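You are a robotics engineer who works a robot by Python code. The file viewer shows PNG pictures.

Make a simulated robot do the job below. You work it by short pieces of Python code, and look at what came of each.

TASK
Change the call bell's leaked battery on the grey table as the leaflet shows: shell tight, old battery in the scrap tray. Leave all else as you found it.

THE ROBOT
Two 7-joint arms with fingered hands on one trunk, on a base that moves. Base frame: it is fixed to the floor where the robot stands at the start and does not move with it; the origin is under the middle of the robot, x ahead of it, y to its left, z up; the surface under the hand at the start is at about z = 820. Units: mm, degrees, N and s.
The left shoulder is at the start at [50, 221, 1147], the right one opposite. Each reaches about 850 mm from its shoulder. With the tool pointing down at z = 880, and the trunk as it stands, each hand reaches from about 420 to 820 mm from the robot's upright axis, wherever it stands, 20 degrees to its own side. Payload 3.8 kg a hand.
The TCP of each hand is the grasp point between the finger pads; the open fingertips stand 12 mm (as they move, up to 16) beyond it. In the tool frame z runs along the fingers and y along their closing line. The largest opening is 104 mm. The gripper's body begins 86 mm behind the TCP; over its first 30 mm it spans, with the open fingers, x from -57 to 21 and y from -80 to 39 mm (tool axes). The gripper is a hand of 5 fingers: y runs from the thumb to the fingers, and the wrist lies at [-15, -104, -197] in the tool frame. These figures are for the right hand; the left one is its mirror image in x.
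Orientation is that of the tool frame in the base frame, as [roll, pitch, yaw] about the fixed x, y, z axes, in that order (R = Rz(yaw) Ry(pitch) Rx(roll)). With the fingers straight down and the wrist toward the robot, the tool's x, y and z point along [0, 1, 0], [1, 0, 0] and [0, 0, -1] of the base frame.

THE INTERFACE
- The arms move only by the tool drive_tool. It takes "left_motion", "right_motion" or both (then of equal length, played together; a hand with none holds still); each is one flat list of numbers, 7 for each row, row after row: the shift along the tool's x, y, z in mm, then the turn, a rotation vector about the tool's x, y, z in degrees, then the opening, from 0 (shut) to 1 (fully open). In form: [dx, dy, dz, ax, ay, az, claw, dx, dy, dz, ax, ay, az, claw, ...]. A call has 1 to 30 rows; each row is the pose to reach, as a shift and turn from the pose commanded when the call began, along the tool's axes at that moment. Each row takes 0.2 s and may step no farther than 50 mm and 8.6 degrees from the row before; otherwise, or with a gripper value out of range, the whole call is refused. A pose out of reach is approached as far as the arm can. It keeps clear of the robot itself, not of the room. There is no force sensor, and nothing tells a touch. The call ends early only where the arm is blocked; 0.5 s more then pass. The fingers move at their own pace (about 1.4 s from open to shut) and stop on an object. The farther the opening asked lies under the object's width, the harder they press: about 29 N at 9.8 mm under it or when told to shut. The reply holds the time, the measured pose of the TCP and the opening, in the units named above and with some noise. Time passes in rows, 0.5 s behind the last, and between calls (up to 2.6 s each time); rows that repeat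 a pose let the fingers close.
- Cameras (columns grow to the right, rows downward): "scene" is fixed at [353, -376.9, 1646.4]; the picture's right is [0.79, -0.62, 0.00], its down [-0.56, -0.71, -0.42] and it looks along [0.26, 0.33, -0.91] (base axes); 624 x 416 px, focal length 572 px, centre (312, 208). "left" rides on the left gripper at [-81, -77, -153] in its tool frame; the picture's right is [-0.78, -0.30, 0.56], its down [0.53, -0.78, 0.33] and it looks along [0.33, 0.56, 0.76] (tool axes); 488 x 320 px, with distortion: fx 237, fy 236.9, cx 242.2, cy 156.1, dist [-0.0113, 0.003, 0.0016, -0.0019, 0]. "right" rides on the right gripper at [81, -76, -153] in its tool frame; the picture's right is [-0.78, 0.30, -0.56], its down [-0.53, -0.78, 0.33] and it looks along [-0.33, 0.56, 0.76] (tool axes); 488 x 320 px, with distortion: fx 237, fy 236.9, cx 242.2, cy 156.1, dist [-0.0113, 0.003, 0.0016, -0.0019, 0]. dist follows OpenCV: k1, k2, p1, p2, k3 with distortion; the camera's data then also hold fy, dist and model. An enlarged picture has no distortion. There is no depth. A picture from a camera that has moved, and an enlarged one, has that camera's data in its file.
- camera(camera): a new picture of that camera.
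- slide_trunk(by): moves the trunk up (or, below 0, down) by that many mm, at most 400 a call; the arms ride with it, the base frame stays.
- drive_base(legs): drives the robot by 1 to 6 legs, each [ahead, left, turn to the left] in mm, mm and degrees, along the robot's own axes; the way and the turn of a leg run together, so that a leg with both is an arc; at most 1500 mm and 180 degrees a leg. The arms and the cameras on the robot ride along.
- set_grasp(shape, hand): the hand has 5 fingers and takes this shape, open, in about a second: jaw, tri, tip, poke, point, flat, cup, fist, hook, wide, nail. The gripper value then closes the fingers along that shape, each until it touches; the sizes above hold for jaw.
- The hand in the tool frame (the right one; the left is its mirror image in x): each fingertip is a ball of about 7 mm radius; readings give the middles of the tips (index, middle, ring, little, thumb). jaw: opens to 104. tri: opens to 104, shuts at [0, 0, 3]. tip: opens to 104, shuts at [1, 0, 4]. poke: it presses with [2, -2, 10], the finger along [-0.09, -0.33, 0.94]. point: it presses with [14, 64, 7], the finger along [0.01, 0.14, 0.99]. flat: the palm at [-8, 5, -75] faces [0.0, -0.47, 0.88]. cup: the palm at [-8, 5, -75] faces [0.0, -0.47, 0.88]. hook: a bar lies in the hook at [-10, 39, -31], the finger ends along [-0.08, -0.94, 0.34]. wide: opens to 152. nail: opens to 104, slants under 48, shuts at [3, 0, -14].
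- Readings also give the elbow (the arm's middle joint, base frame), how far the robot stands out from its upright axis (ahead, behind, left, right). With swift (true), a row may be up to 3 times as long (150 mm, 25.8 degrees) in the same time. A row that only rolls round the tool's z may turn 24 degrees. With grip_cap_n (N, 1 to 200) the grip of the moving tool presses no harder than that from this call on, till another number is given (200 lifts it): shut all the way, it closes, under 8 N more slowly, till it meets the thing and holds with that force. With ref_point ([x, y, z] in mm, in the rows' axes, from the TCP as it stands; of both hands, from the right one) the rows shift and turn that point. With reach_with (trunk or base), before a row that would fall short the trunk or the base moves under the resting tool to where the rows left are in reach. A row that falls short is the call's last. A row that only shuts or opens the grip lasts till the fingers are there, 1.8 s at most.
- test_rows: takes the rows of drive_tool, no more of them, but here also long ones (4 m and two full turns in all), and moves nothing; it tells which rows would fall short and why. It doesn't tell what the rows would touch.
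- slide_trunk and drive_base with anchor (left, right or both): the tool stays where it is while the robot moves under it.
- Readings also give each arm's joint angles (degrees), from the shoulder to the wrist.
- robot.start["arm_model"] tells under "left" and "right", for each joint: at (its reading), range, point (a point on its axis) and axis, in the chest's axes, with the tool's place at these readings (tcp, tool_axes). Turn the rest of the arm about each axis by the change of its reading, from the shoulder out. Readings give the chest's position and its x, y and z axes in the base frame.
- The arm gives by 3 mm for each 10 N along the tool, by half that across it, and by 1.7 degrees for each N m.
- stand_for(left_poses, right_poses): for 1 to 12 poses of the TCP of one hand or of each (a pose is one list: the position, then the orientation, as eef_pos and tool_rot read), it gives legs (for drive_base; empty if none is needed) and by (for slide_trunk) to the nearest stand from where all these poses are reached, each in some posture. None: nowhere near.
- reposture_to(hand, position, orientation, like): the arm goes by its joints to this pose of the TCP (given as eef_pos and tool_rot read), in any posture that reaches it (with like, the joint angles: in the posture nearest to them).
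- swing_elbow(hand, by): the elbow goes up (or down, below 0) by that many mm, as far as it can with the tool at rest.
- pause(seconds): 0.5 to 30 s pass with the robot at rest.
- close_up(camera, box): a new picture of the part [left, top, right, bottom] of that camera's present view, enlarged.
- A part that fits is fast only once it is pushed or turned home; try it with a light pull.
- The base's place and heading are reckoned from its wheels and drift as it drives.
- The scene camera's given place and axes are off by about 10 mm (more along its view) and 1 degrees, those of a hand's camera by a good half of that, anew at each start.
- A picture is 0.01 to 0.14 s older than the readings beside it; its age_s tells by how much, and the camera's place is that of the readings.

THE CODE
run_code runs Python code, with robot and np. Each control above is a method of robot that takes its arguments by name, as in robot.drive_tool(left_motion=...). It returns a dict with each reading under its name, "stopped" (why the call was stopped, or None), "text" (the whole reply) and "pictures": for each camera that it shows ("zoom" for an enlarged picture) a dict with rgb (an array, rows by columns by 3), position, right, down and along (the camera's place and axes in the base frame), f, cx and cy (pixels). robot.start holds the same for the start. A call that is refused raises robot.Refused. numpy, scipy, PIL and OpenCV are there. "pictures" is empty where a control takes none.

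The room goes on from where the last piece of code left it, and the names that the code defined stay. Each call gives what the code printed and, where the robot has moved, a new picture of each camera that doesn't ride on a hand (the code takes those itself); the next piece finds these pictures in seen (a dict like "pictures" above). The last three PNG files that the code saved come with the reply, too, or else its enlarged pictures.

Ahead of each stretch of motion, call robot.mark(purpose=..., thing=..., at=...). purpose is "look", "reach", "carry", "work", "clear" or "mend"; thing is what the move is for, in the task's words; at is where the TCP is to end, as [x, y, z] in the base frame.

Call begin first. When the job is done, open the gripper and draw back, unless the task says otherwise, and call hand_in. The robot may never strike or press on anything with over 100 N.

Request:
begin()

```text
The code runs in /workdir/runs/start0.
t: 0.0
left_eef_pos: [507.0, 164.3, 956.6]
left_tool_rot: [179.9, 0.0, 89.9]
left_grip_width: 103.5
left_shape: jaw
left_fingertips: [[-5.7, 57.9, 3.6], [10.9, 59.3, 4.4], [28.5, 59.9, 0.5], [42.4, 57.3, -19.1], [-0.8, -59.2, 1.4]]
left_joint angles: [36.8, 16.4, -15.4, 121.9, 14.1, -108.7, 22.7]
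left_elbow: [208.6, 295.5, 912.9]
right_eef_pos: [546.6, -282.6, 984.2]
right_tool_rot: [-180.0, 0.0, 90.0]
right_grip_width: 103.9
right_shape: jaw
right_fingertips: [[5.9, 57.5, 3.0], [-10.9, 58.4, 4.0], [-28.0, 59.5, -0.3], [-42.4, 56.8, -18.5], [-0.7, -59.1, 2.6]]
right_joint angles: [73.4, 67.3, -55.7, 111.0, 61.4, -75.3, 40.6]
right_elbow: [179.9, -481.4, 1104.1]
trunk travel left (down, up): [-225.0, 231.0]
robot x, y, heading: [0.9, -1.3, 0.3]
stands out: [623.0, 316.0, 359.0, 556.0]
chest position: [11.4, 0.8, 1152.8]
chest axes: [[0.99, 0.0, -0.1411], [0.0, 1.0, 0.0001], [0.1411, -0.0001, 0.99]]
at 0 s; pictures: scene
```

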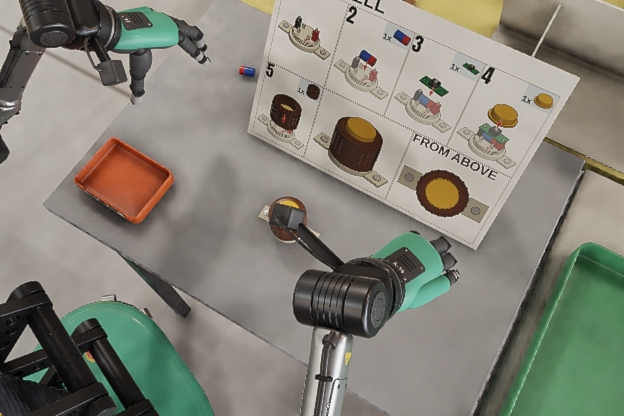

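```python
from PIL import Image
import json
print(robot.start.keys())
print(robot.start['arm_model'])
def save(p,name):
    Image.fromarray(np.array(p['rgb']).astype(np.uint8)).save(name)
r=robot.close_up(camera='scene',box=[240,0,440,140]); save(r['pictures']['zoom'],'a.png'); print(r['pictures']['zoom']['rgb'].shape)
r=robot.close_up(camera='scene',box=[390,30,590,170]); save(r['pictures']['zoom'],'b.png')
r=robot.close_up(camera='scene',box=[240,60,440,200]); save(r['pictures']['zoom'],'c.png')
```

```text
dict_keys(['stopped', 'text', 't', 'left_eef_pos', 'left_tool_rot', 'left_grip_width', 'left_shape', 'left_fingertips', 'left_joint angles', 'left_elbow', 'right_eef_pos', 'right_tool_rot', 'right_grip_width', 'right_shape', 'right_fingertips', 'right_joint angles', 'right_elbow', 'trunk travel left (down, up)', 'robot x, y, heading', 'stands out', 'chest position', 'chest axes', 'pictures', 'arm_model'])
{'left': {'at': [36.76, 16.41, -15.4, 121.94, 14.11, -108.69, 22.7], 'range': [[-66.0, 170.0], [-23.0, 147.0], [-147.0, 147.0], [2.0, 144.0], [-164.0, 164.0], [-115.0, 115.0], [-172.0, 172.0]], 'point': [[39.7, 152.1, 0.2], [39.7, 221.2, 0.2], [90.0, 245.9, -67.1], [231.6, 296.1, -208.9], [299.7, 260.8, -131.4], [386.6, 179.3, 57.2], [425.5, 179.3, 18.3]], 'axis': [[0.0, -1.0, 0.0001], [0.801, 0.0, 0.5987], [-0.5743, -0.2824, 0.7684], [-0.0497, -0.9249, -0.3771], [-0.3897, 0.3656, -0.8453], [-0.2724, -0.9225, -0.2734], [-0.7085, 0.0, 0.7058]], 'slides': [False, False, False, False, False, False, False], 'tcp': [517.8, 164.3, -123.4], 'tool_axes': [[0.0, 1.0, 0.0], [0.99, 0.0, 0.1411], [0.1411, 0.0, -0.99]]}, 'right': {'at': [73.4, 67.25, -55.68, 111.03, 61.44, -75.27, 40.57], 'range': [[-66.0, 170.0], [-23.0, 147.0], [-147.0, 147.0], [2.0, 144.0], [-164.0, 164.0],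 [-115.0, 115.0], [-172.0, 172.0]], 'point': [[39.7, -152.0, 0.2], [39.7, -221.0, 0.2], [72.1, -301.8, -9.4], [174.2, -480.9, -22.4], [267.3, -437.0, 13.8], [423.1, -296.7, 89.8], [462.0, -296.7, 51.0]], 'axis': [[0.0, -1.0, 0.0001], [-0.2854, 0.0, -0.9584], [0.3706, -0.9222, -0.1103], [-0.2626, -0.2179, 0.94], [0.6986, 0.629, 0.341], [0.459, -0.7596, 0.4608], [0.7085, -0.0001, -0.7057]], 'slides': [False, False, False, False, False, False, False], 'tcp': [554.3, -281.7, -90.7], 'tool_axes': [[0.0, 1.0, 0.0], [0.99, 0.0, 0.1411], [0.1411, -0.0001, -0.99]]}}
(416, 624, 3)
at 0 s; pictures: a.png, b.png, c.png
```

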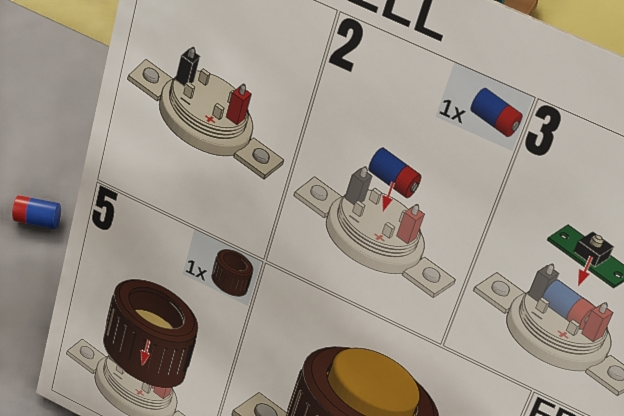

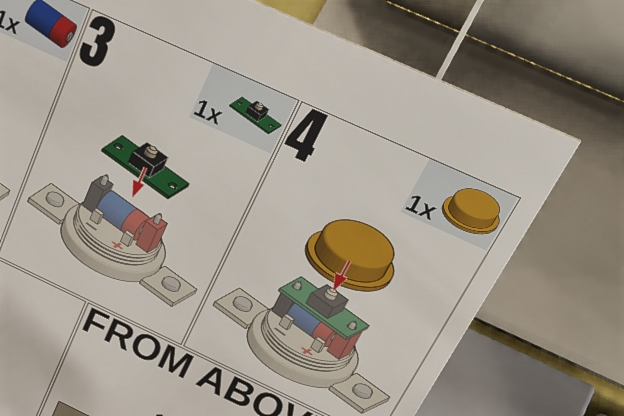

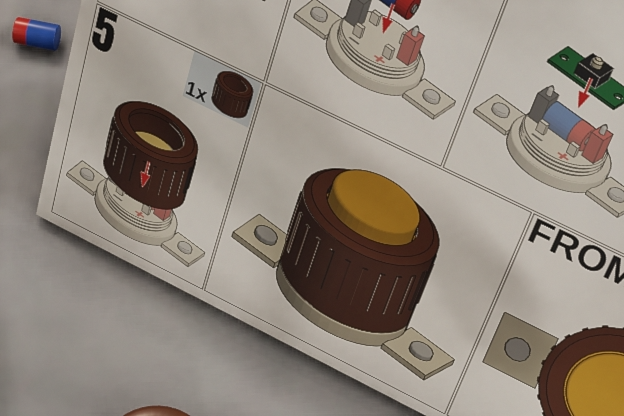

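```python
def zoom(cam,box,name=None):
    r=robot.close_up(camera=cam,box=box); p=r['pictures']['zoom']
    if name: save(p,name)
    return p
Z={}
Z['bell']=zoom('scene',[240,185,340,252],'a.png')
Z['bat']=zoom('scene',[210,45,288,97],'b.png')
Z['l1']=zoom('scene',[260,0,364,69],'c.png')
for k in Z: print({a:b for a,b in Z[k].items() if a!='rgb'})
```

```text
{'position': array([ 353. , -376.9, 1646.4]), 'right': array([ 0.787 , -0.6169,  0.    ]), 'down': array([-0.5604, -0.7149, -0.4182]), 'along': array([ 0.258 ,  0.3292, -0.9083]), 'f': 3548.3, 'cx': 448.6, 'cy': 142.8, 'age_s': 0.073}
{'position': array([ 353. , -376.9, 1646.4]), 'right': array([ 0.787 , -0.6169,  0.    ]), 'down': array([-0.5604, -0.7149, -0.4182]), 'along': array([ 0.258 ,  0.3292, -0.9083]), 'f': 4571.8, 'cx': 816.0, 'cy': 1304.0, 'age_s': 0.073}
{'position': array([ 353. , -376.9, 1646.4]), 'right': array([ 0.787 , -0.6169,  0.    ]), 'down': array([-0.5604, -0.7149, -0.4182]), 'along': array([ 0.258 ,  0.3292, -0.9083]), 'f': 3428.9, 'cx': 312.0, 'cy': 1248.0, 'age_s': 0.073}
at 0 s; pictures: a.png, b.png, c.png
```

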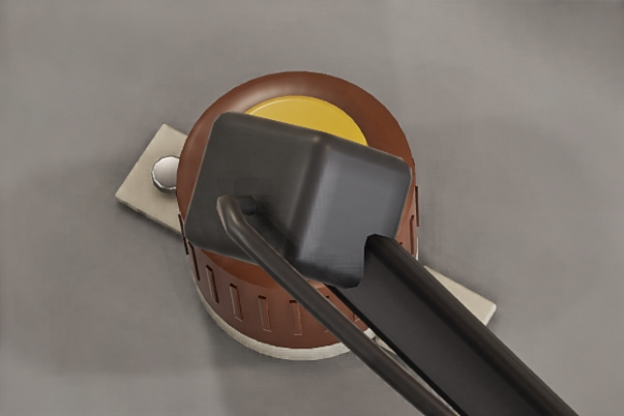

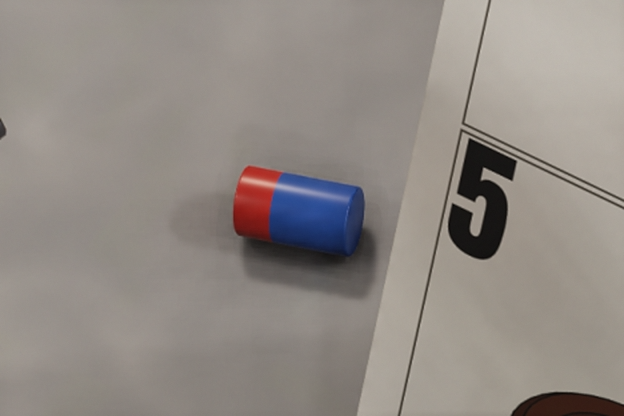

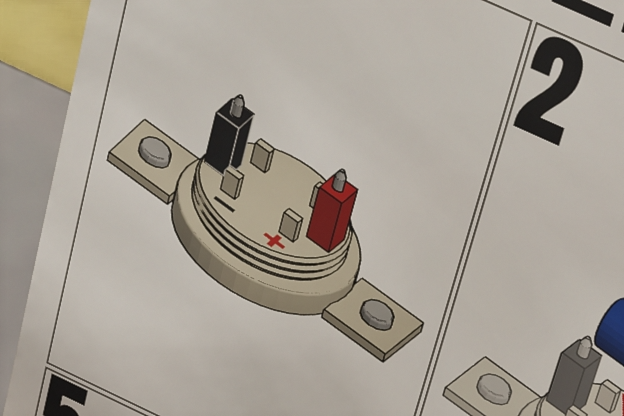

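```python
L=robot.camera(camera='left')['pictures']['left']; save(L,'a.png')
R=robot.camera(camera='right')['pictures']['right']; save(R,'b.png')
print({a:b for a,b in L.items() if a!='rgb'});print({a:b for a,b in R.items() if a!='rgb'})
Z['l3']=zoom('scene',[380,60,500,140],'c.png')
```

```text
{'position': array([ 429.6,   83.3, 1109.3]), 'right': array([-0.2963, -0.7755, -0.5575]), 'down': array([-0.7767,  0.5353, -0.3318]), 'along': array([ 0.5558,  0.3347, -0.761 ]), 'f': 237.0, 'cx': 242.2, 'cy': 156.1, 'fy': 236.9, 'dist': array([-0.0113,  0.003 ,  0.0016, -0.0019,  0.    ]), 'model': 'radial', 'age_s': 0.087}
{'position': array([ 471.6, -199.4, 1137. ]), 'right': array([ 0.2951, -0.7771,  0.556 ]), 'down': array([-0.7777, -0.5334, -0.3328]), 'along': array([ 0.5551, -0.3342, -0.7617]), 'f': 237.0, 'cx': 242.2, 'cy': 156.1, 'fy': 236.9, 'dist': array([-0.0113,  0.003 ,  0.0016, -0.0019,  0.    ]), 'model': 'radial', 'age_s': 0.086}
at 0 s; pictures: a.png, b.png, c.png
```

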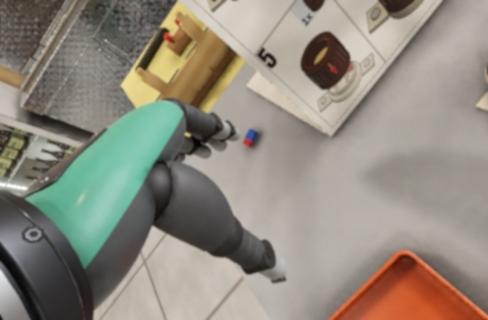

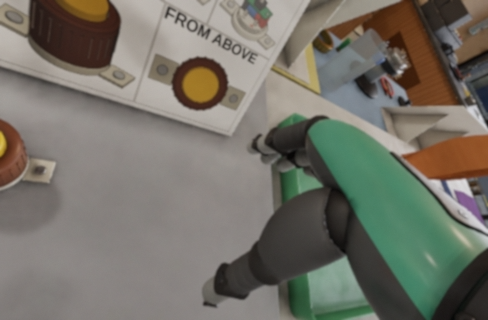

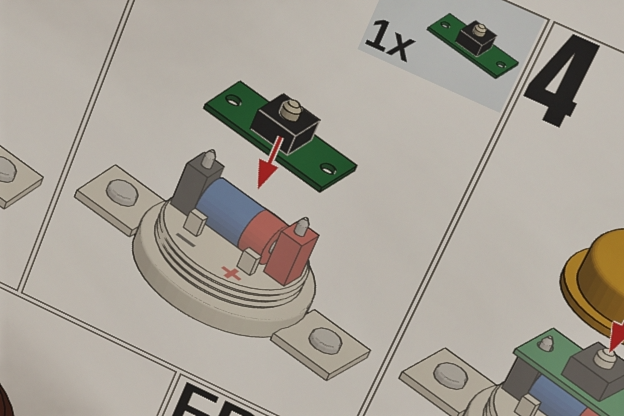

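```python
import cv2
from scipy.spatial.transform import Rotation as Rot
np.set_printoptions(precision=2,suppress=True,linewidth=150)
def ray(p,u,v):
    x=(u-p['cx'])/p['f']; y=(v-p['cy'])/p.get('fy',p['f'])
    if 'dist' in p and p['dist'] is not None:
        K=np.array([[p['f'],0,p['cx']],[0,p['fy'],p['cy']],[0,0,1.]])
        x,y=cv2.undistortPoints(np.array([[[u,v]]],float),K,np.array(p['dist']))[0,0]
    d=np.array(p['along'])+x*np.array(p['right'])+y*np.array(p['down'])
    return np.array(p['position']),d/np.linalg.norm(d)
def onz(p,u,v,z):
    o,d=ray(p,u,v); return o+d*(z-o[2])/d[2]
def proj(p,X):
    X=np.atleast_2d(X)-np.array(p['position'])
    c=np.stack([X@np.array(p['right']),X@np.array(p['down']),X@np.array(p['along'])],1)
    x=c[:,0]/c[:,2];y=c[:,1]/c[:,2]
    if 'dist' in p and p['dist'] is not None:
        k1,k2,p1,p2,k3=p['dist'];r2=x*x+y*y;k=1+k1*r2+k2*r2*r2
        x,y=x*k+2*p1*x*y+p2*(r2+2*x*x),y*k+p1*(r2+2*y*y)+2*p2*x*y
    return np.stack([p['cx']+p['f']*x,p['cy']+p.get('fy',p['f'])*y],1)
def tri(obs):
    A=np.zeros((3,3));b=np.zeros(3)
    rs=[ray(*o) for o in obs]
    for o,d in rs:
        M=np.eye(3)-np.outer(d,d);A+=M;b+=M@o
    X=np.linalg.solve(A,b)
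    return X,[np.linalg.norm(np.cross(X-o,d)) for o,d in rs]
S=robot.start['pictures']['scene']
print('tab1',onz(Z['bell'],168,173,824),'tabcorner',onz(Z['bell'],115,196,823),onz(Z['bell'],165,124,823),onz(Z['bell'],496,305,823))
print('bat',onz(Z['bat'],245,200,828),onz(Z['bat'],355,220,828))
for uv in [(110,138),(174,175),(138,222),(74,178)]: print('tray',onz(S,*uv,845))
for uv in [(248,131),(476,249),(44,208),(585,160),(215,2)]: print(onz(S,*uv,820))
print(tri([(S,247,71),(L,250,138)]))
print(tri([(S,248,131),(L,331,137)]))
print(tri([(S,476,249),(R,230,135)]))
Z['r']=zoom('right',[0,110,120,210],'a.png')
Z['lb']=zoom('left',[210,110,290,165],'b.png')
Z['tray']=zoom('scene',[50,125,200,230],'c.png')
```

```text
tab1 [525.26 -41.49 824.  ] tabcorner [511.1  -37.95 823.  ] [532.99 -29.49 823.  ] [ 568.65 -120.95  823.  ]
bat [652.08 209.93 828.  ] [668.08 190.43 828.  ]
tray [398.32 216.67 845.  ]
tray [443.93  93.93 845.  ]
tray [357.07  58.91 845.  ]
tray [316.54 186.97 845.  ]
[591.01 102.87 820.  ]
[ 743.73 -288.05  820.  ]
[251.96 185.82 820.  ]
[ 997.53 -287.41  820.  ]
[709.09 377.54 820.  ]
(array([648.94, 182.99, 844.14]), [np.float64(6.47010553391696), np.float64(6.470105533916879)])
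(array([578.44,  85.26, 844.11]), [np.float64(5.918231310189053), np.float64(5.918231310189155)])
(array([ 730.31, -295.19,  827.85]), [np.float64(10.561998591406427), np.float64(10.561998591406304)])
at 0 s; pictures: a.png, b.png, c.png
```

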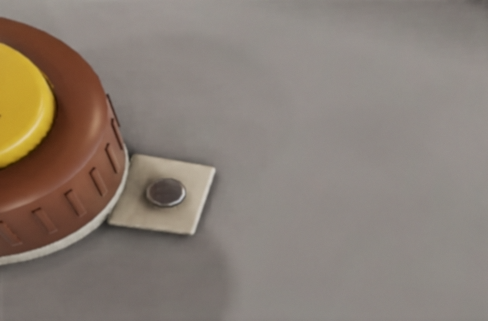

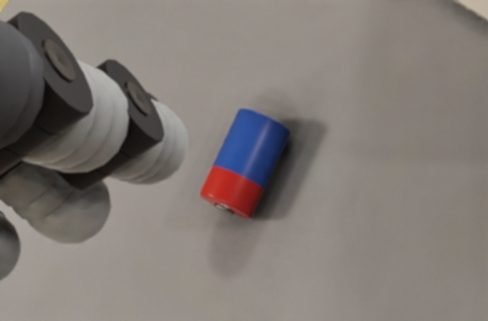

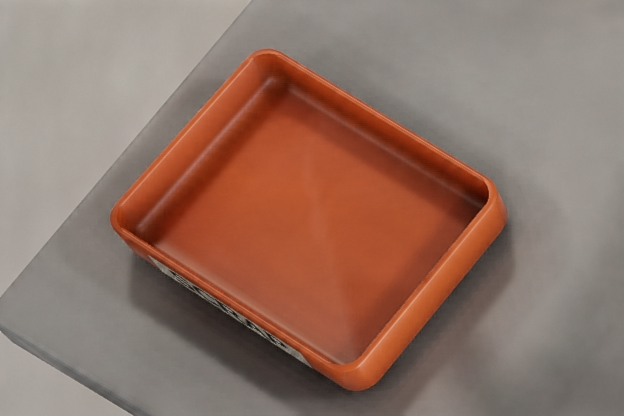

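```python
import time
for i in range(3):
    r=robot.camera(camera='right'); p=r['pictures']['right']
    print(r.keys() if i==0 else '', p['position'],p['along'],r.get('right_eef_pos'),r.get('right_tool_rot'))
print(r['text'])
for k in ['r','lb']: print({a:b for a,b in Z[k].items() if a!='rgb'}, Z[k]['rgb'].shape)
def mosaic(cam,s=4,box=None):
    W,H=(624,416) if cam=='scene' else (488,320)
    if box is None: box=[0,0,W,H]
    tw,th=W/s,H/s
    nx=int(np.ceil((box[2]-box[0])/tw-1e-6)); ny=int(np.ceil((box[3]-box[1])/th-1e-6))
    x0=min(box[0],W-nx*tw); y0=min(box[1],H-ny*th)
    tiles=[]
    for j in range(ny):
        for i in range(nx):
            tiles.append(zoom(cam,[x0+i*tw,y0+j*th,x0+(i+1)*tw,y0+(j+1)*th]))
    return tiles
t=time.time()
T=mosaic('left',4)
print(time.time()-t)
for p in T[:6]: print(p['f'],p['cx'],p['cy'],p['position'],p['along'],p['rgb'].shape)
save(L,'a.png')
```

```text
dict_keys(['stopped', 'text', 'taken', 'pictures']) [ 471.6 -199.4 1137. ] [ 0.56 -0.33 -0.76] None None
 [ 471.6 -199.4 1137. ] [ 0.56 -0.33 -0.76] None None
 [ 471.6 -199.4 1137. ] [ 0.56 -0.33 -0.76] None None
taken
{'position': array([ 471.6, -199.4, 1137. ]), 'right': array([ 0.3 , -0.78,  0.56]), 'down': array([-0.78, -0.53, -0.33]), 'along': array([ 0.56, -0.33, -0.76]), 'f': 756.2, 'cx': 811.2, 'cy': 149.1, 'age_s': 0.086} (321, 488, 3)
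{'position': array([ 429.6,   83.3, 1109.3]), 'right': array([-0.3 , -0.78, -0.56]), 'down': array([-0.78,  0.54, -0.33]), 'along': array([ 0.56,  0.33, -0.76]), 'f': 1380.4, 'cx': 198.1, 'cy': 269.3, 'age_s': 0.087} (321, 488, 3)
7.850591421127319
933.0 960.3 621.9 [ 429.6   83.3 1109.3] [ 0.56  0.33 -0.76] (321, 488, 3)
938.8 479.0 623.5 [ 429.6   83.3 1109.3] [ 0.56  0.33 -0.76] (321, 488, 3)
931.1 -6.2 621.0 [ 429.6   83.3 1109.3] [ 0.56  0.33 -0.76] (321, 488, 3)
919.3 -484.2 618.4 [ 429.6   83.3 1109.3] [ 0.56  0.33 -0.76] (321, 488, 3)
940.0 964.3 305.5 [ 429.6   83.3 1109.3] [ 0.56  0.33 -0.76] (321, 488, 3)
946.4 480.5 305.2 [ 429.6   83.3 1109.3] [ 0.56  0.33 -0.76] (321, 488, 3)
at 0 s; pictures: a.png
```

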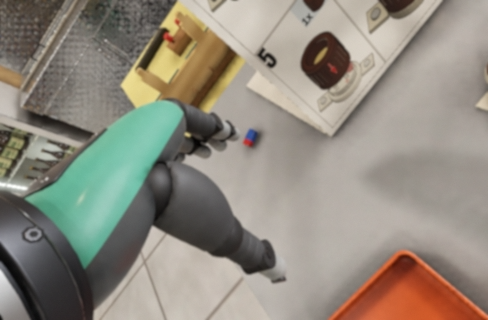

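```python
def stitch(tiles,f):
    xs=[];ys=[]
    for p in tiles:
        h,w=p['rgb'].shape[:2]
        xs+=[(0-p['cx'])/p['f']*f,(w-p['cx'])/p['f']*f]; ys+=[(0-p['cy'])/p['f']*f,(h-p['cy'])/p['f']*f]
    cx=-min(xs);cy=-min(ys);W=int(max(xs)+cx);H=int(max(ys)+cy)
    acc=np.zeros((H,W,3),np.float32);wt=np.zeros((H,W,1),np.float32)
    for p in tiles:
        s=f/p['f']
        M=np.array([[s,0,(0.5-p['cx'])*s+cx-0.5],[0,s,(0.5-p['cy'])*s+cy-0.5]])
        acc+=cv2.warpAffine(np.array(p['rgb']).astype(np.float32),M,(W,H),flags=cv2.INTER_LINEAR)
        wt[...,0]+=cv2.warpAffine(np.ones(p['rgb'].shape[:2],np.float32),M,(W,H),flags=cv2.INTER_LINEAR)
    img=(acc/np.maximum(wt,1e-3)).clip(0,255).astype(np.uint8)
    m=(wt[...,0]<0.05).astype(np.uint8)
    img=cv2.inpaint(img,m,2,cv2.INPAINT_TELEA) if m.mean()<0.2 else img
    q={k:tiles[0][k] for k in ['position','right','down','along']}
    q.update(rgb=img,f=f,cx=cx,cy=cy); return q
ML0=stitch(T,940.); MR0=stitch(mosaic('right',4),940.); MS0=stitch(mosaic('scene',4),2288.)
save(ML0,'a.png');save(MR0,'b.png');save(MS0,'c.png')
print(ML0['rgb'].shape,MS0['rgb'].shape)
```

```text
(1290, 1961, 3) (1665, 2498, 3)
at 0 s; pictures: a.png, b.png
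```

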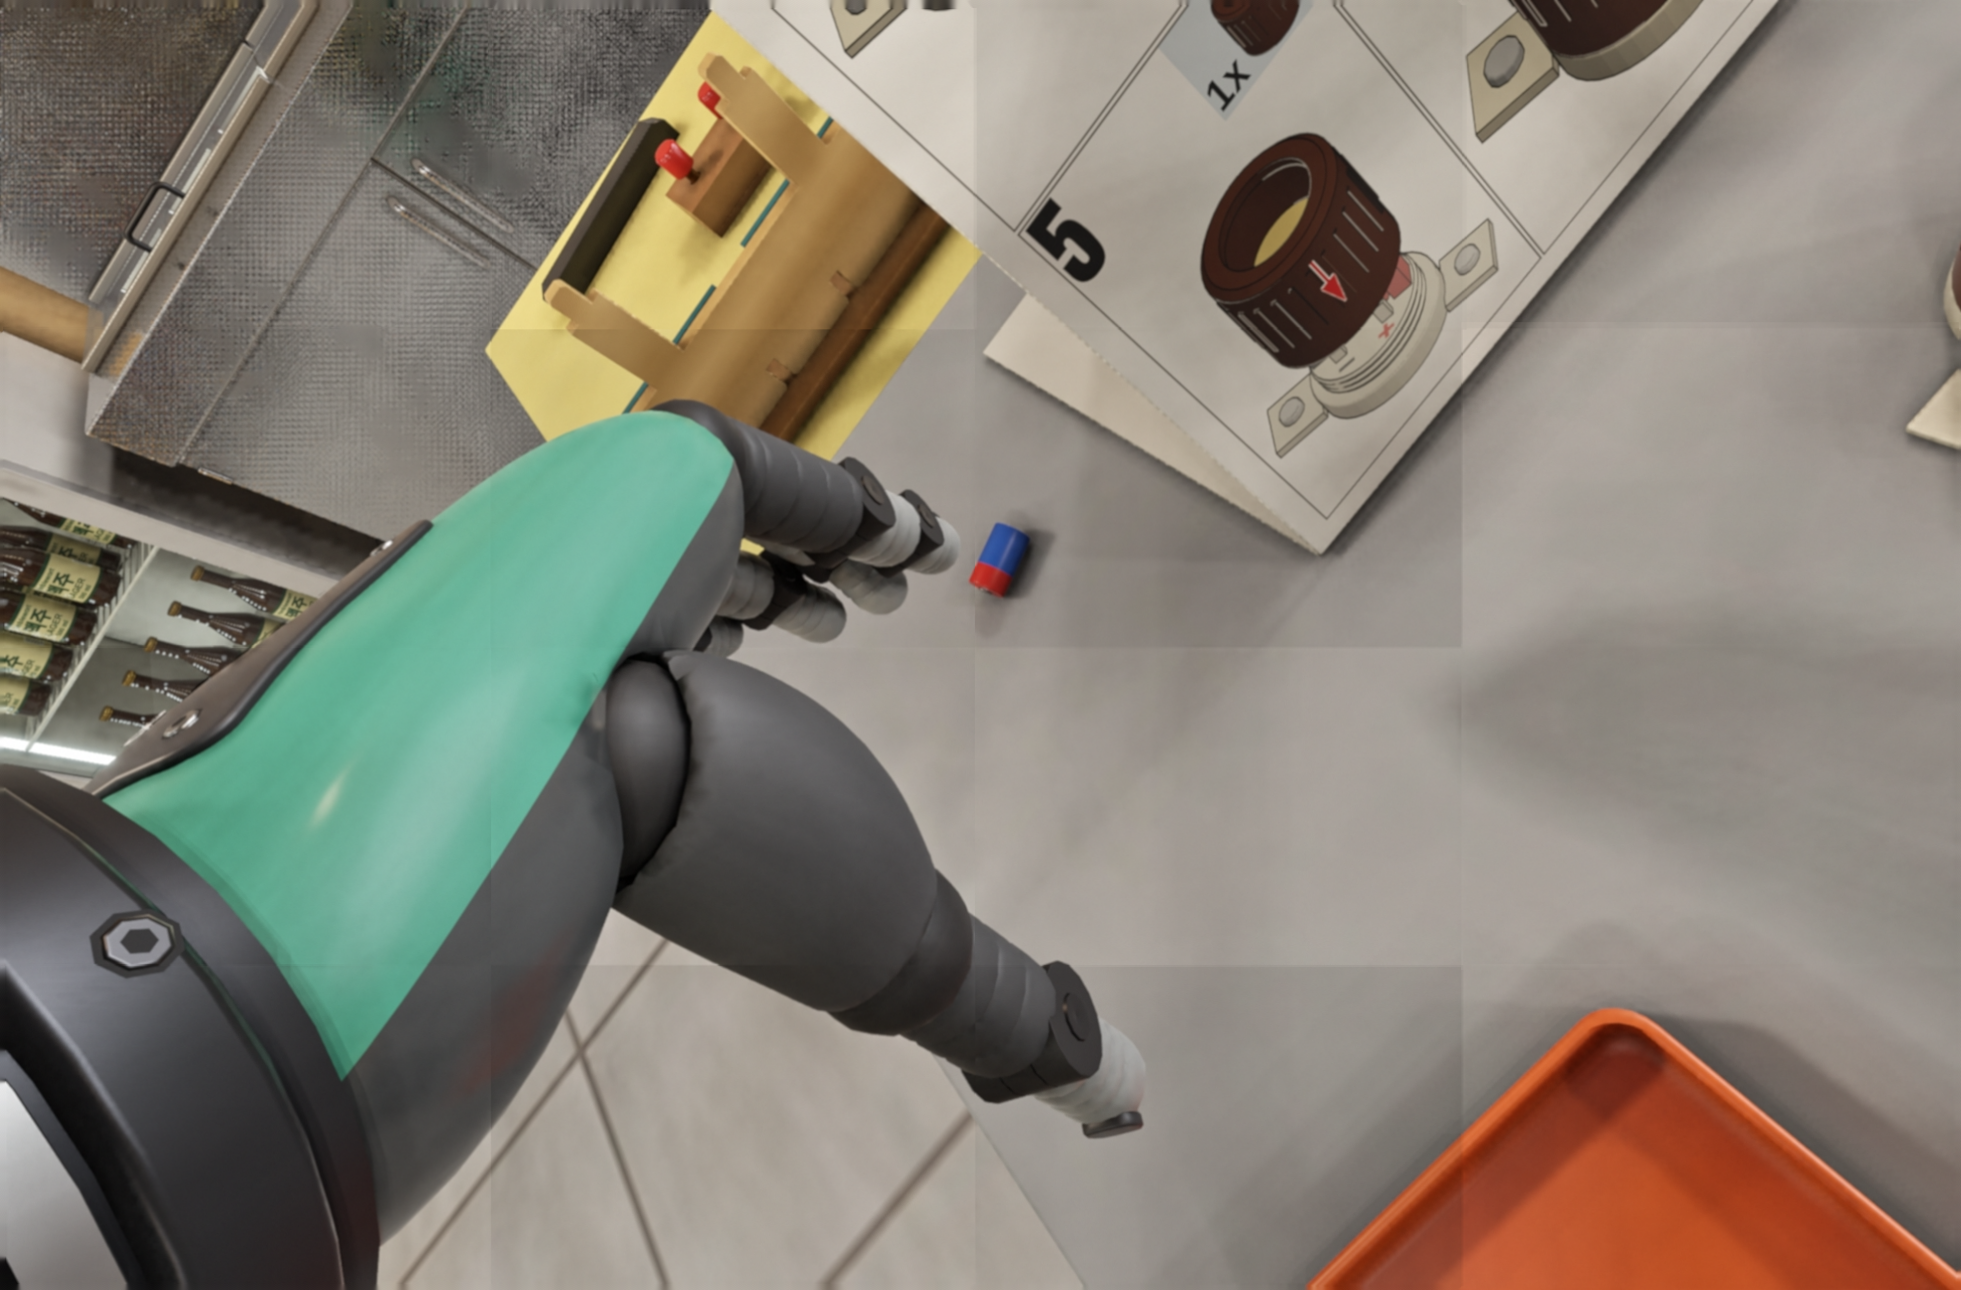

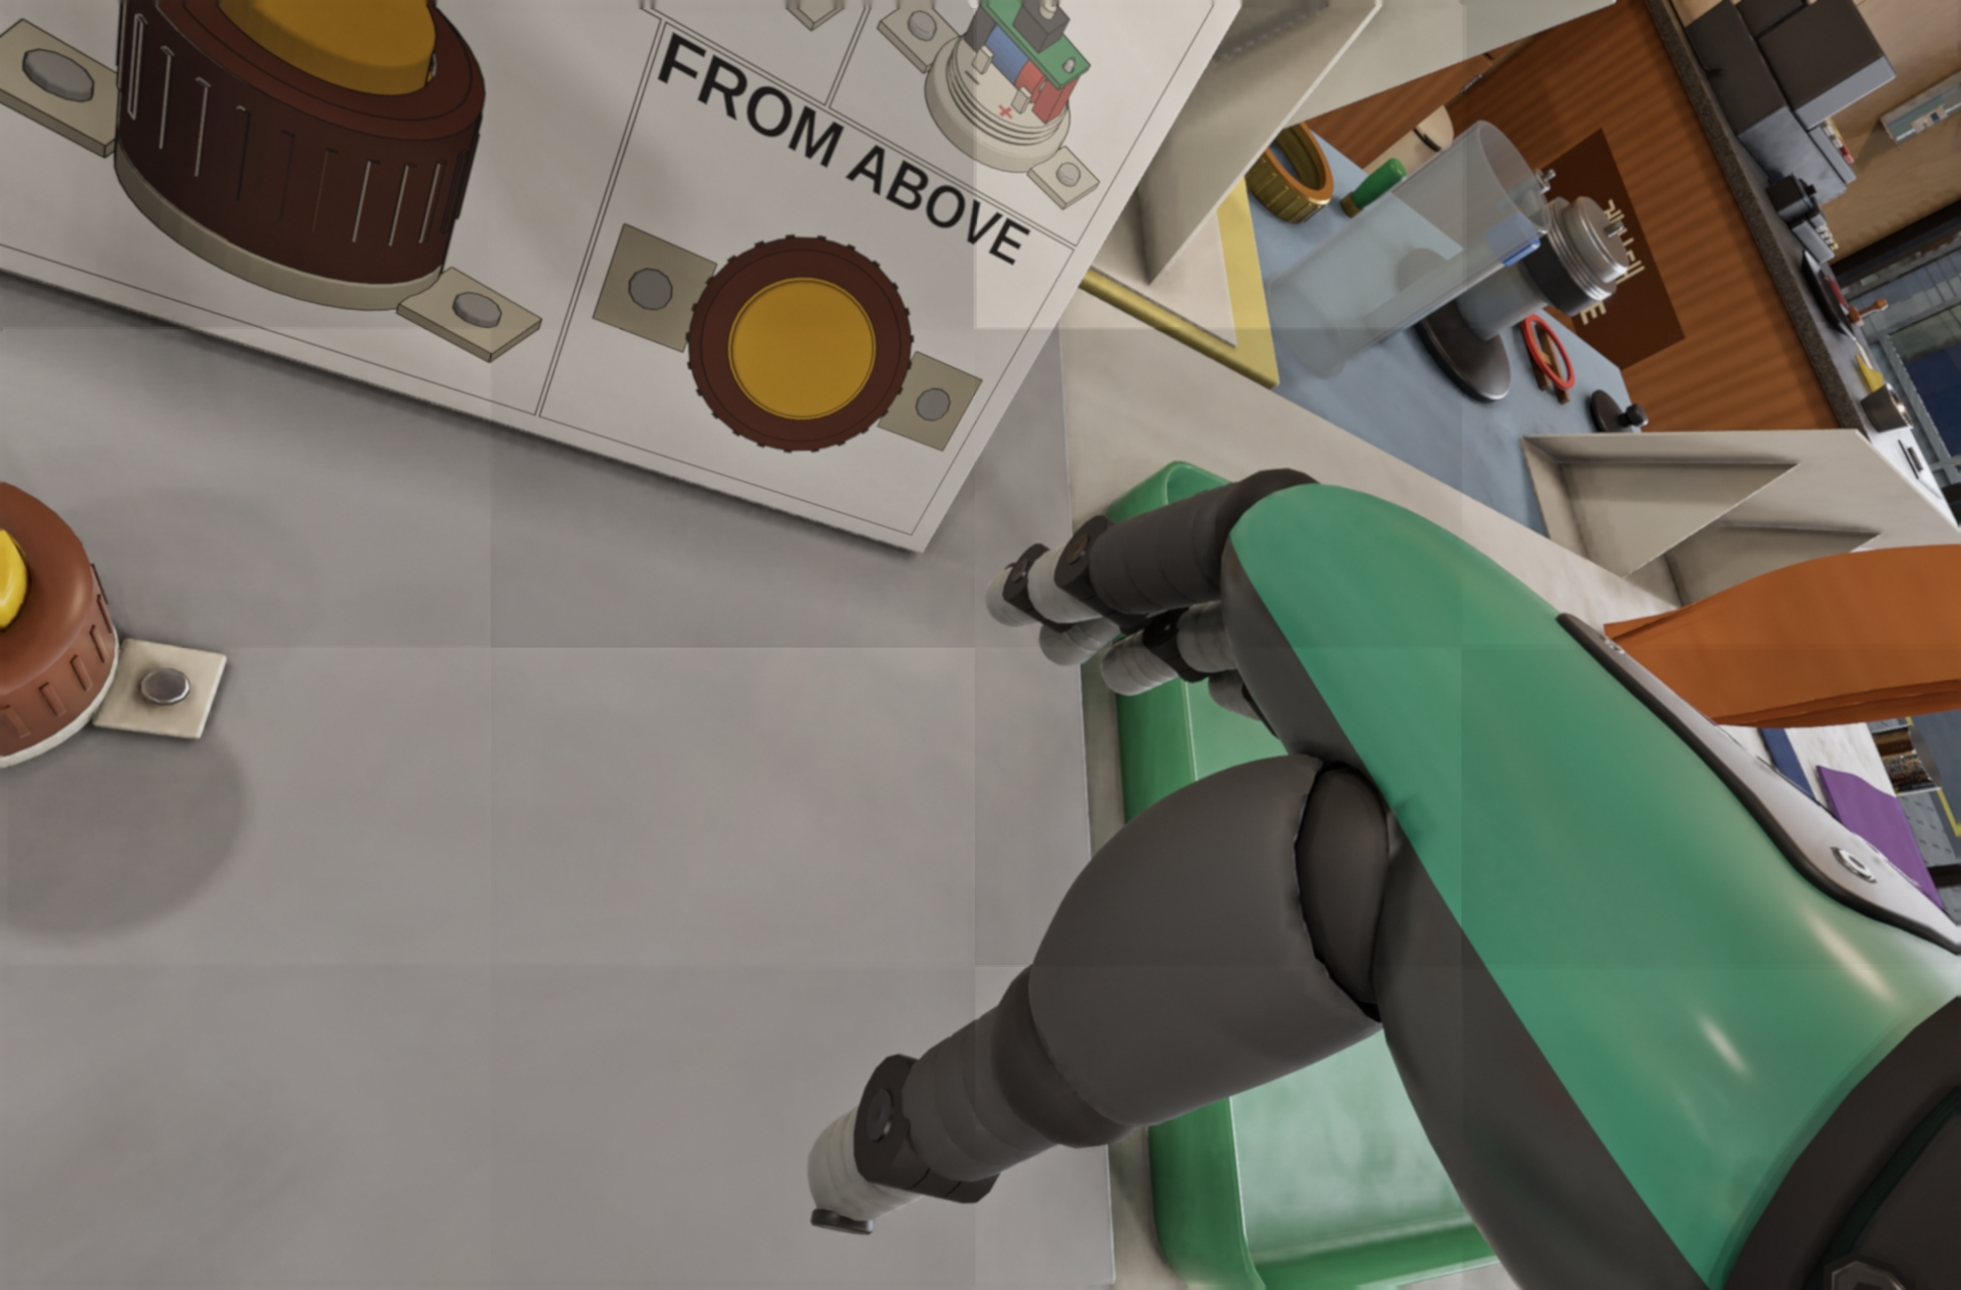

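View /workdir/runs/start0/c.png

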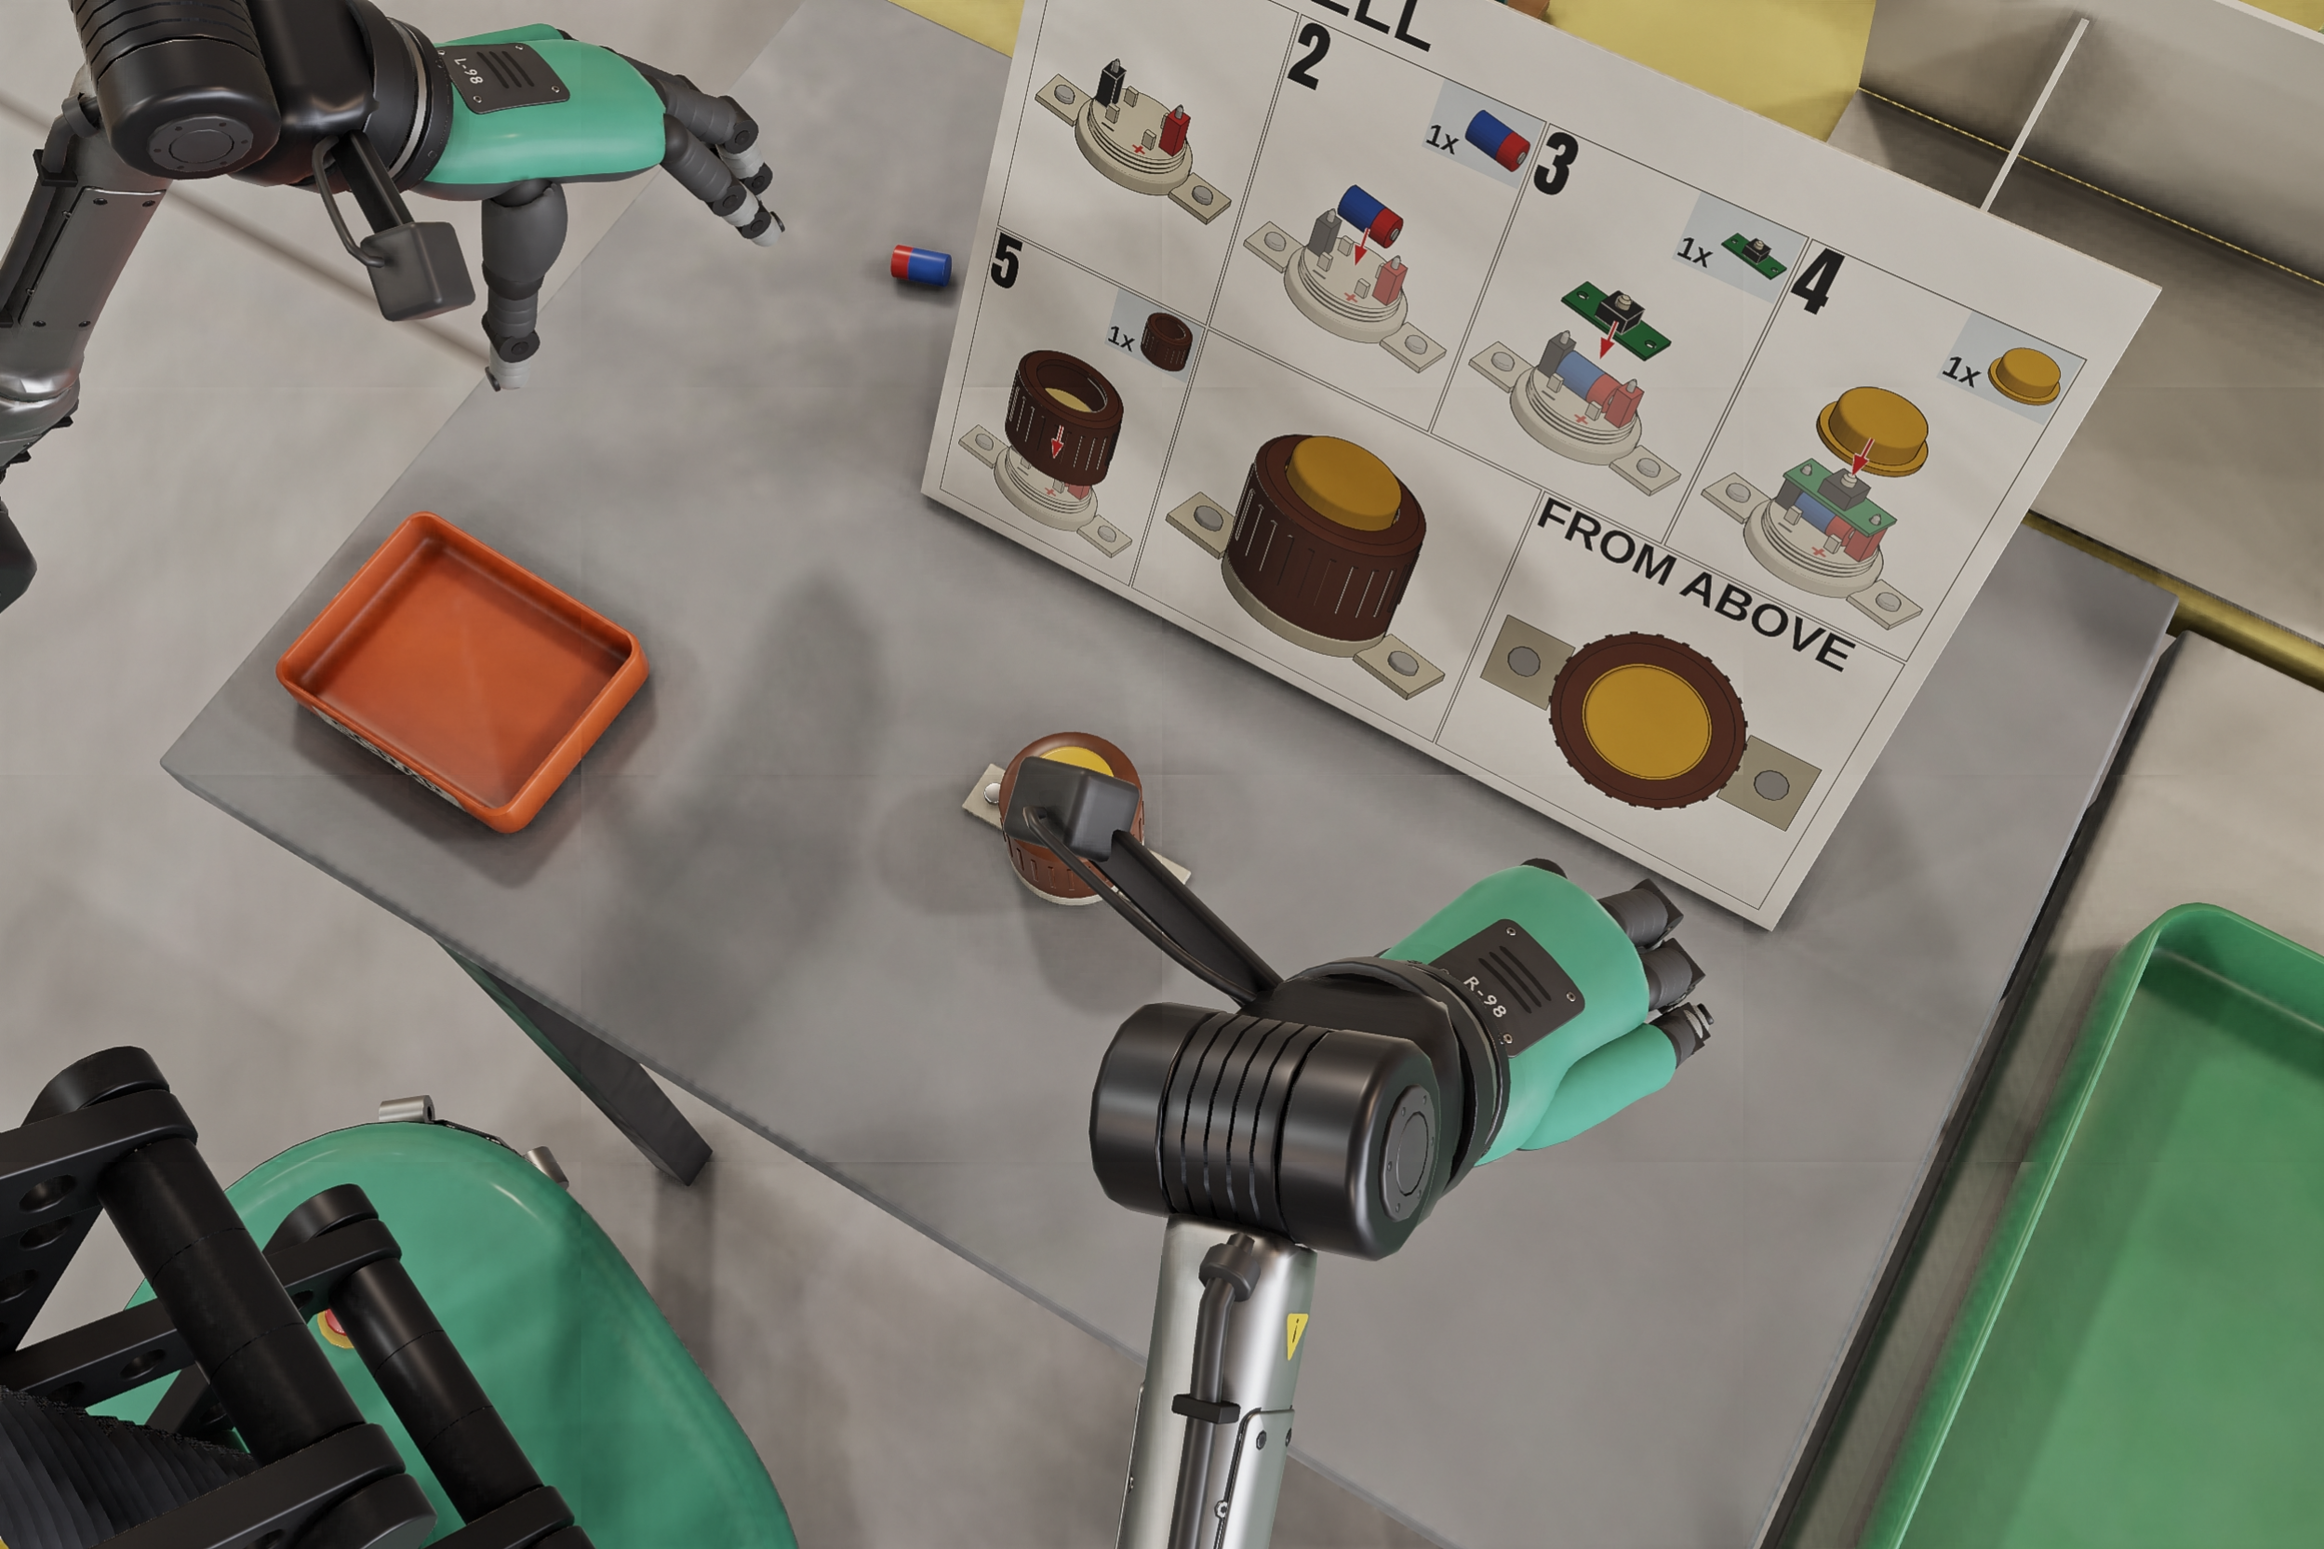

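```python
from scipy.optimize import least_squares
def Rrpy(rpy): return Rot.from_euler('xyz',rpy,degrees=True).as_matrix()
st=robot.start
def camR(p): 
    M=np.stack([p['right'],p['down'],p['along']],1).astype(float); U,_,Vt=np.linalg.svd(M); return U@Vt
def corr(p,c):
    # c: 3 shift (camera axes), 3 rotvec deg (camera axes)
    Rm=camR(p); q=dict(p); q['position']=np.array(p['position'])+Rm@c[:3]
    R2=Rm@Rot.from_rotvec(np.radians(c[3:6])).as_matrix()
    q['right'],q['down'],q['along']=R2[:,0],R2[:,1],R2[:,2]; return q
k=2498/2353
VW={'S0':('scene',MS0),'L0':('left',ML0),'R0':('right',MR0)}
def s_(u,v): return ('S0',(u+.5)*k,(v+.5)*k)
PTS={
'BL':[s_(933,497),('L0',1322,553)],'BR':[s_(1795,941),('R0',921,552)],
'iBL':[s_(952,495),('L0',1326,519)],'iBR':[s_(1780,920),('R0',911,534)],
'p5br':[s_(1143,591),('L0',1539,256)],'p5tl':[s_(1008,230),('L0',1018,234)],
'faBL':[s_(1455,751),('R0',541,416)],'faTL':[s_(1562,497),('R0',665,22)],'faTR':[s_(1928,673),('R0',1074,250)],
'sc1':[s_(1224,522),('L0',1504,61),('R0',58,74)],'sc2':[s_(1419,672),('R0',477,310)],
'sc3':[s_(1543,669),('R0',650,289)],'sc4':[s_(1793,795),('R0',933,404)],
'tabRf':[s_(1206,884),('R0',227,654)],'tabLf':[s_(1004,773),('L0',1907,430)]}
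def tool2base(r,h,x): return np.array(r[h+'_eef_pos'])+np.atleast_2d(x)@Rrpy(r[h+'_tool_rot']).T
print(proj(ML0,tool2base(st,'left',st['left_fingertips'])))
print(proj(MR0,tool2base(st,'right',st['right_fingertips'])))
print(proj(MS0,tool2base(st,'left',st['left_fingertips']))/k)
for n,o in PTS.items(): print(n,tri([(VW[a][1],u,v) for a,u,v in o]))
```

```text
[[ 918.95  576.57]
 [ 867.04  611.69]
 [ 802.89  643.29]
 [ 703.67  656.69]
 [1078.96 1119.64]]
[[1021.59  589.38]
 [1073.28  626.6 ]
 [1137.85  654.86]
 [1234.79  672.05]
 [ 867.52 1141.61]]
[[767.15 254.63]
 [747.59 227.99]
 [723.09 193.44]
 [688.95 141.85]
 [504.81 393.96]]
BL (array([577.45,  84.23, 845.26]), [np.float64(4.900625008714071), np.float64(4.900625008714119)])
BR (array([ 728.94, -296.26,  828.78]), [np.float64(10.843418222438743), np.float64(10.843418222438702)])
iBL (array([583.8 ,  77.8 , 849.28]), [np.float64(4.489928286555302), np.float64(4.489928286555354)])
iBR (array([ 728.29, -286.8 ,  834.91]), [np.float64(10.407182273030434), np.float64(10.40718227303034)])
p5br (array([619.93, -10.49, 848.41]), [np.float64(4.504753785474851), np.float64(4.504753785474755)])
p5tl (array([644.07, 102.8 , 953.7 ]), [np.float64(5.152938125417096), np.float64(5.15293812541697)])
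faBL (array([ 691.61, -141.67,  803.55]), [np.float64(8.90623154330659), np.float64(8.906231543306648)])
faTL (array([ 749.74, -118.84,  930.08]), [np.float64(5.33538801317172), np.float64(5.335388013171766)])
faTR (array([ 792.37, -264.62,  943.07]), [np.float64(8.4184959636462), np.float64(8.418495963646256)])
sc1 (array([649.82, -25.28, 883.81]), [np.float64(9.241827942565141), np.float64(2.5056904209395667), np.float64(8.685488762454748)])
sc2 (array([ 701.57, -106.46,  818.43]), [np.float64(6.547702854271504), np.float64(6.547702854271416)])
sc3 (array([ 723.59, -151.44,  860.35]), [np.float64(7.392422689872408), np.float64(7.392422689872589)])
sc4 (array([ 750.56, -258.57,  879.07]), [np.float64(9.266618055069966), np.float64(9.2666180550699)])
tabRf (array([ 533.24, -153.38,  925.91]), [np.float64(8.160377970939681), np.float64(8.160377970939546)])
tabLf (array([525.9 , -37.21, 838.73]), [np.float64(3.5134789376611173), np.float64(3.513478937661125)])
at 0 s; pictures: none, as the robot has not moved
```

```python
CAL={'scene':np.zeros(6),'left':np.zeros(6),'right':np.zeros(6)}
VD={}  # per-view pose residual
TIPS=[]  # (view, base point, u, v, sigma)
for i,uv in zip([0,1,2,4],[(928,545),(877,583),(815,612),(1104,1072)]): TIPS.append(('L0',tool2base(st,'left',st['left_fingertips'][i])[0],*uv,8.))
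for i,uv in zip([0,1,2,4],[(1015,597),(1068,635),(1130,666),(850,1168)]): TIPS.append(('R0',tool2base(st,'right',st['right_fingertips'][i])[0],*uv,8.))
for i,uv in zip([0,4],[(776,232),(513,376)]): TIPS.append(('S0',tool2base(st,'left',st['left_fingertips'][i])[0],uv[0]*k,uv[1]*k,6.))
PLANE=np.array([0.,0.,0.])
ONPL=[n for n in PTS if not n.startswith('tab')]
DENSE={}  # view -> (scene uv, view uv)
def plane_of(pl):
    az=np.radians(21.4+pl[0]); el=np.radians(30+pl[1])
    n=np.array([-np.cos(az)*np.cos(el),-np.sin(az)*np.cos(el),np.sin(el)]); return n, n@np.array([660,-95,825.])+pl[2]
def rays(p,uv):
    d=np.array(p['along'])+np.outer((uv[:,0]-p['cx'])/p['f'],p['right'])+np.outer((uv[:,1]-p['cy'])/p['f'],p['down']); return d
def onplane(p,uv,pl):
    n,c=plane_of(pl); d=rays(p,np.atleast_2d(uv)); o=np.array(p['position']); return o+d*((c-n@o)/(d@n))[:,None]
def bundle(verbose=True):
    global PLANE,PX
    views=[v for v in VW if VW[v][0]!='scene']
    names=[n for n in PTS if n not in ONPL]
    X0=[tri([(cv(a),u,v) for a,u,v in PTS[n]])[0] for n in names]
    x0=np.concatenate([CAL['scene'],CAL['left'],CAL['right'],PLANE]+[VD.get(v,np.zeros(6)) for v in views]+X0)
    nv=len(views)
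    def unpack(x):
        cal={'scene':x[:6],'left':x[6:12],'right':x[12:18]};pl=x[18:21]
        vd={v:x[21+6*i:27+6*i] for i,v in enumerate(views)}
        P={n:x[21+6*nv+3*i:24+6*nv+3*i] for i,n in enumerate(names)}
        return cal,pl,vd,P
    def res(x,detail=False):
        cal,pl,vd,P=unpack(x)
        C={v:corr(VW[v][1],cal[VW[v][0]]+vd.get(v,0)) for v in VW}
        D={}
        D['prior']=np.concatenate([cal['scene']/[8,8,14,.8,.8,.8],cal['left']/[4,4,6,.5,.5,.5],cal['right']/[4,4,6,.5,.5,.5]])
        D['vd']=np.concatenate([vd[v]/[.3,.3,.3,.06,.06,.06] for v in views])
        D['tips']=np.concatenate([(proj(C[v],X)[0]-[u,w])/s for v,X,u,w,s in TIPS])
        o=[]
        for n in PTS:
            if n in ONPL: X=onplane(C['S0'],np.array(PTS[n][0][1:]),pl)[0]; ob=PTS[n][1:]
            else: X=P[n]; ob=PTS[n]
            for a,u,v in ob: o.append((proj(C[a],X)[0]-[u,v])/2.)
        D['pts']=np.concatenate(o)
        for v,(su,vu) in DENSE.items():
            D['d'+v]=((proj(C[v],onplane(C['S0'],su,pl))-vu)/(0.5*max(1,np.sqrt(len(su)/30)))).ravel()
        # level: both bottom corners of the leaflet at one height
        a=onplane(C['S0'],np.array([PTS['iBL'][0][1:],PTS['iBR'][0][1:]]),pl)
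        D['lev']=np.array([(a[0,2]-a[1,2])/0.7])
        if detail: return D
        return np.concatenate(list(D.values()))
    s=least_squares(res,x0,loss='soft_l1',f_scale=2.,x_scale='jac')
    cal,pl,vd,P=unpack(s.x); CAL.update(cal); PLANE=pl; VD.update(vd); PX=P
    if verbose:
        for c in cal: print(c,cal[c])
        print('plane',pl); print({a:round(float(np.sqrt(np.mean(b**2))),2) for a,b in res(s.x,True).items()})
        cov=np.linalg.pinv(s.jac.T@s.jac); sd=np.sqrt(np.diag(cov))
        for i,n in enumerate(names): print(n,P[n],sd[21+6*nv+3*i:24+6*nv+3*i])
        print('BL,BR',onplane(cv('S0'),np.array([PTS['BL'][0][1:],PTS['BR'][0][1:]]),pl))
def cv(v): return corr(VW[v][1],CAL[VW[v][0]]+VD.get(v,0))
bundle()
```

```text
scene [  0.31   1.56 -15.67  -0.84  -0.19   0.69]
left [-2.69  6.26 -1.43 -0.22 -0.01  0.47]
right [ 1.39 -1.65  3.6   0.22  0.2   0.18]
plane [-0.44 -0.51 10.25]
{'prior': 0.68, 'vd': 0.05, 'tips': 0.38, 'pts': 0.55, 'lev': 0.01}
tabRf [ 559.36 -129.28  810.39] [ 4.26  3.44 14.72]
tabLf [521.14 -38.78 820.53] [1.57 1.11 3.74]
BL,BR [[ 576.99   88.74  824.99]
 [ 727.52 -304.36  824.85]]
at 0 s; pictures: none, as the robot has not moved
```

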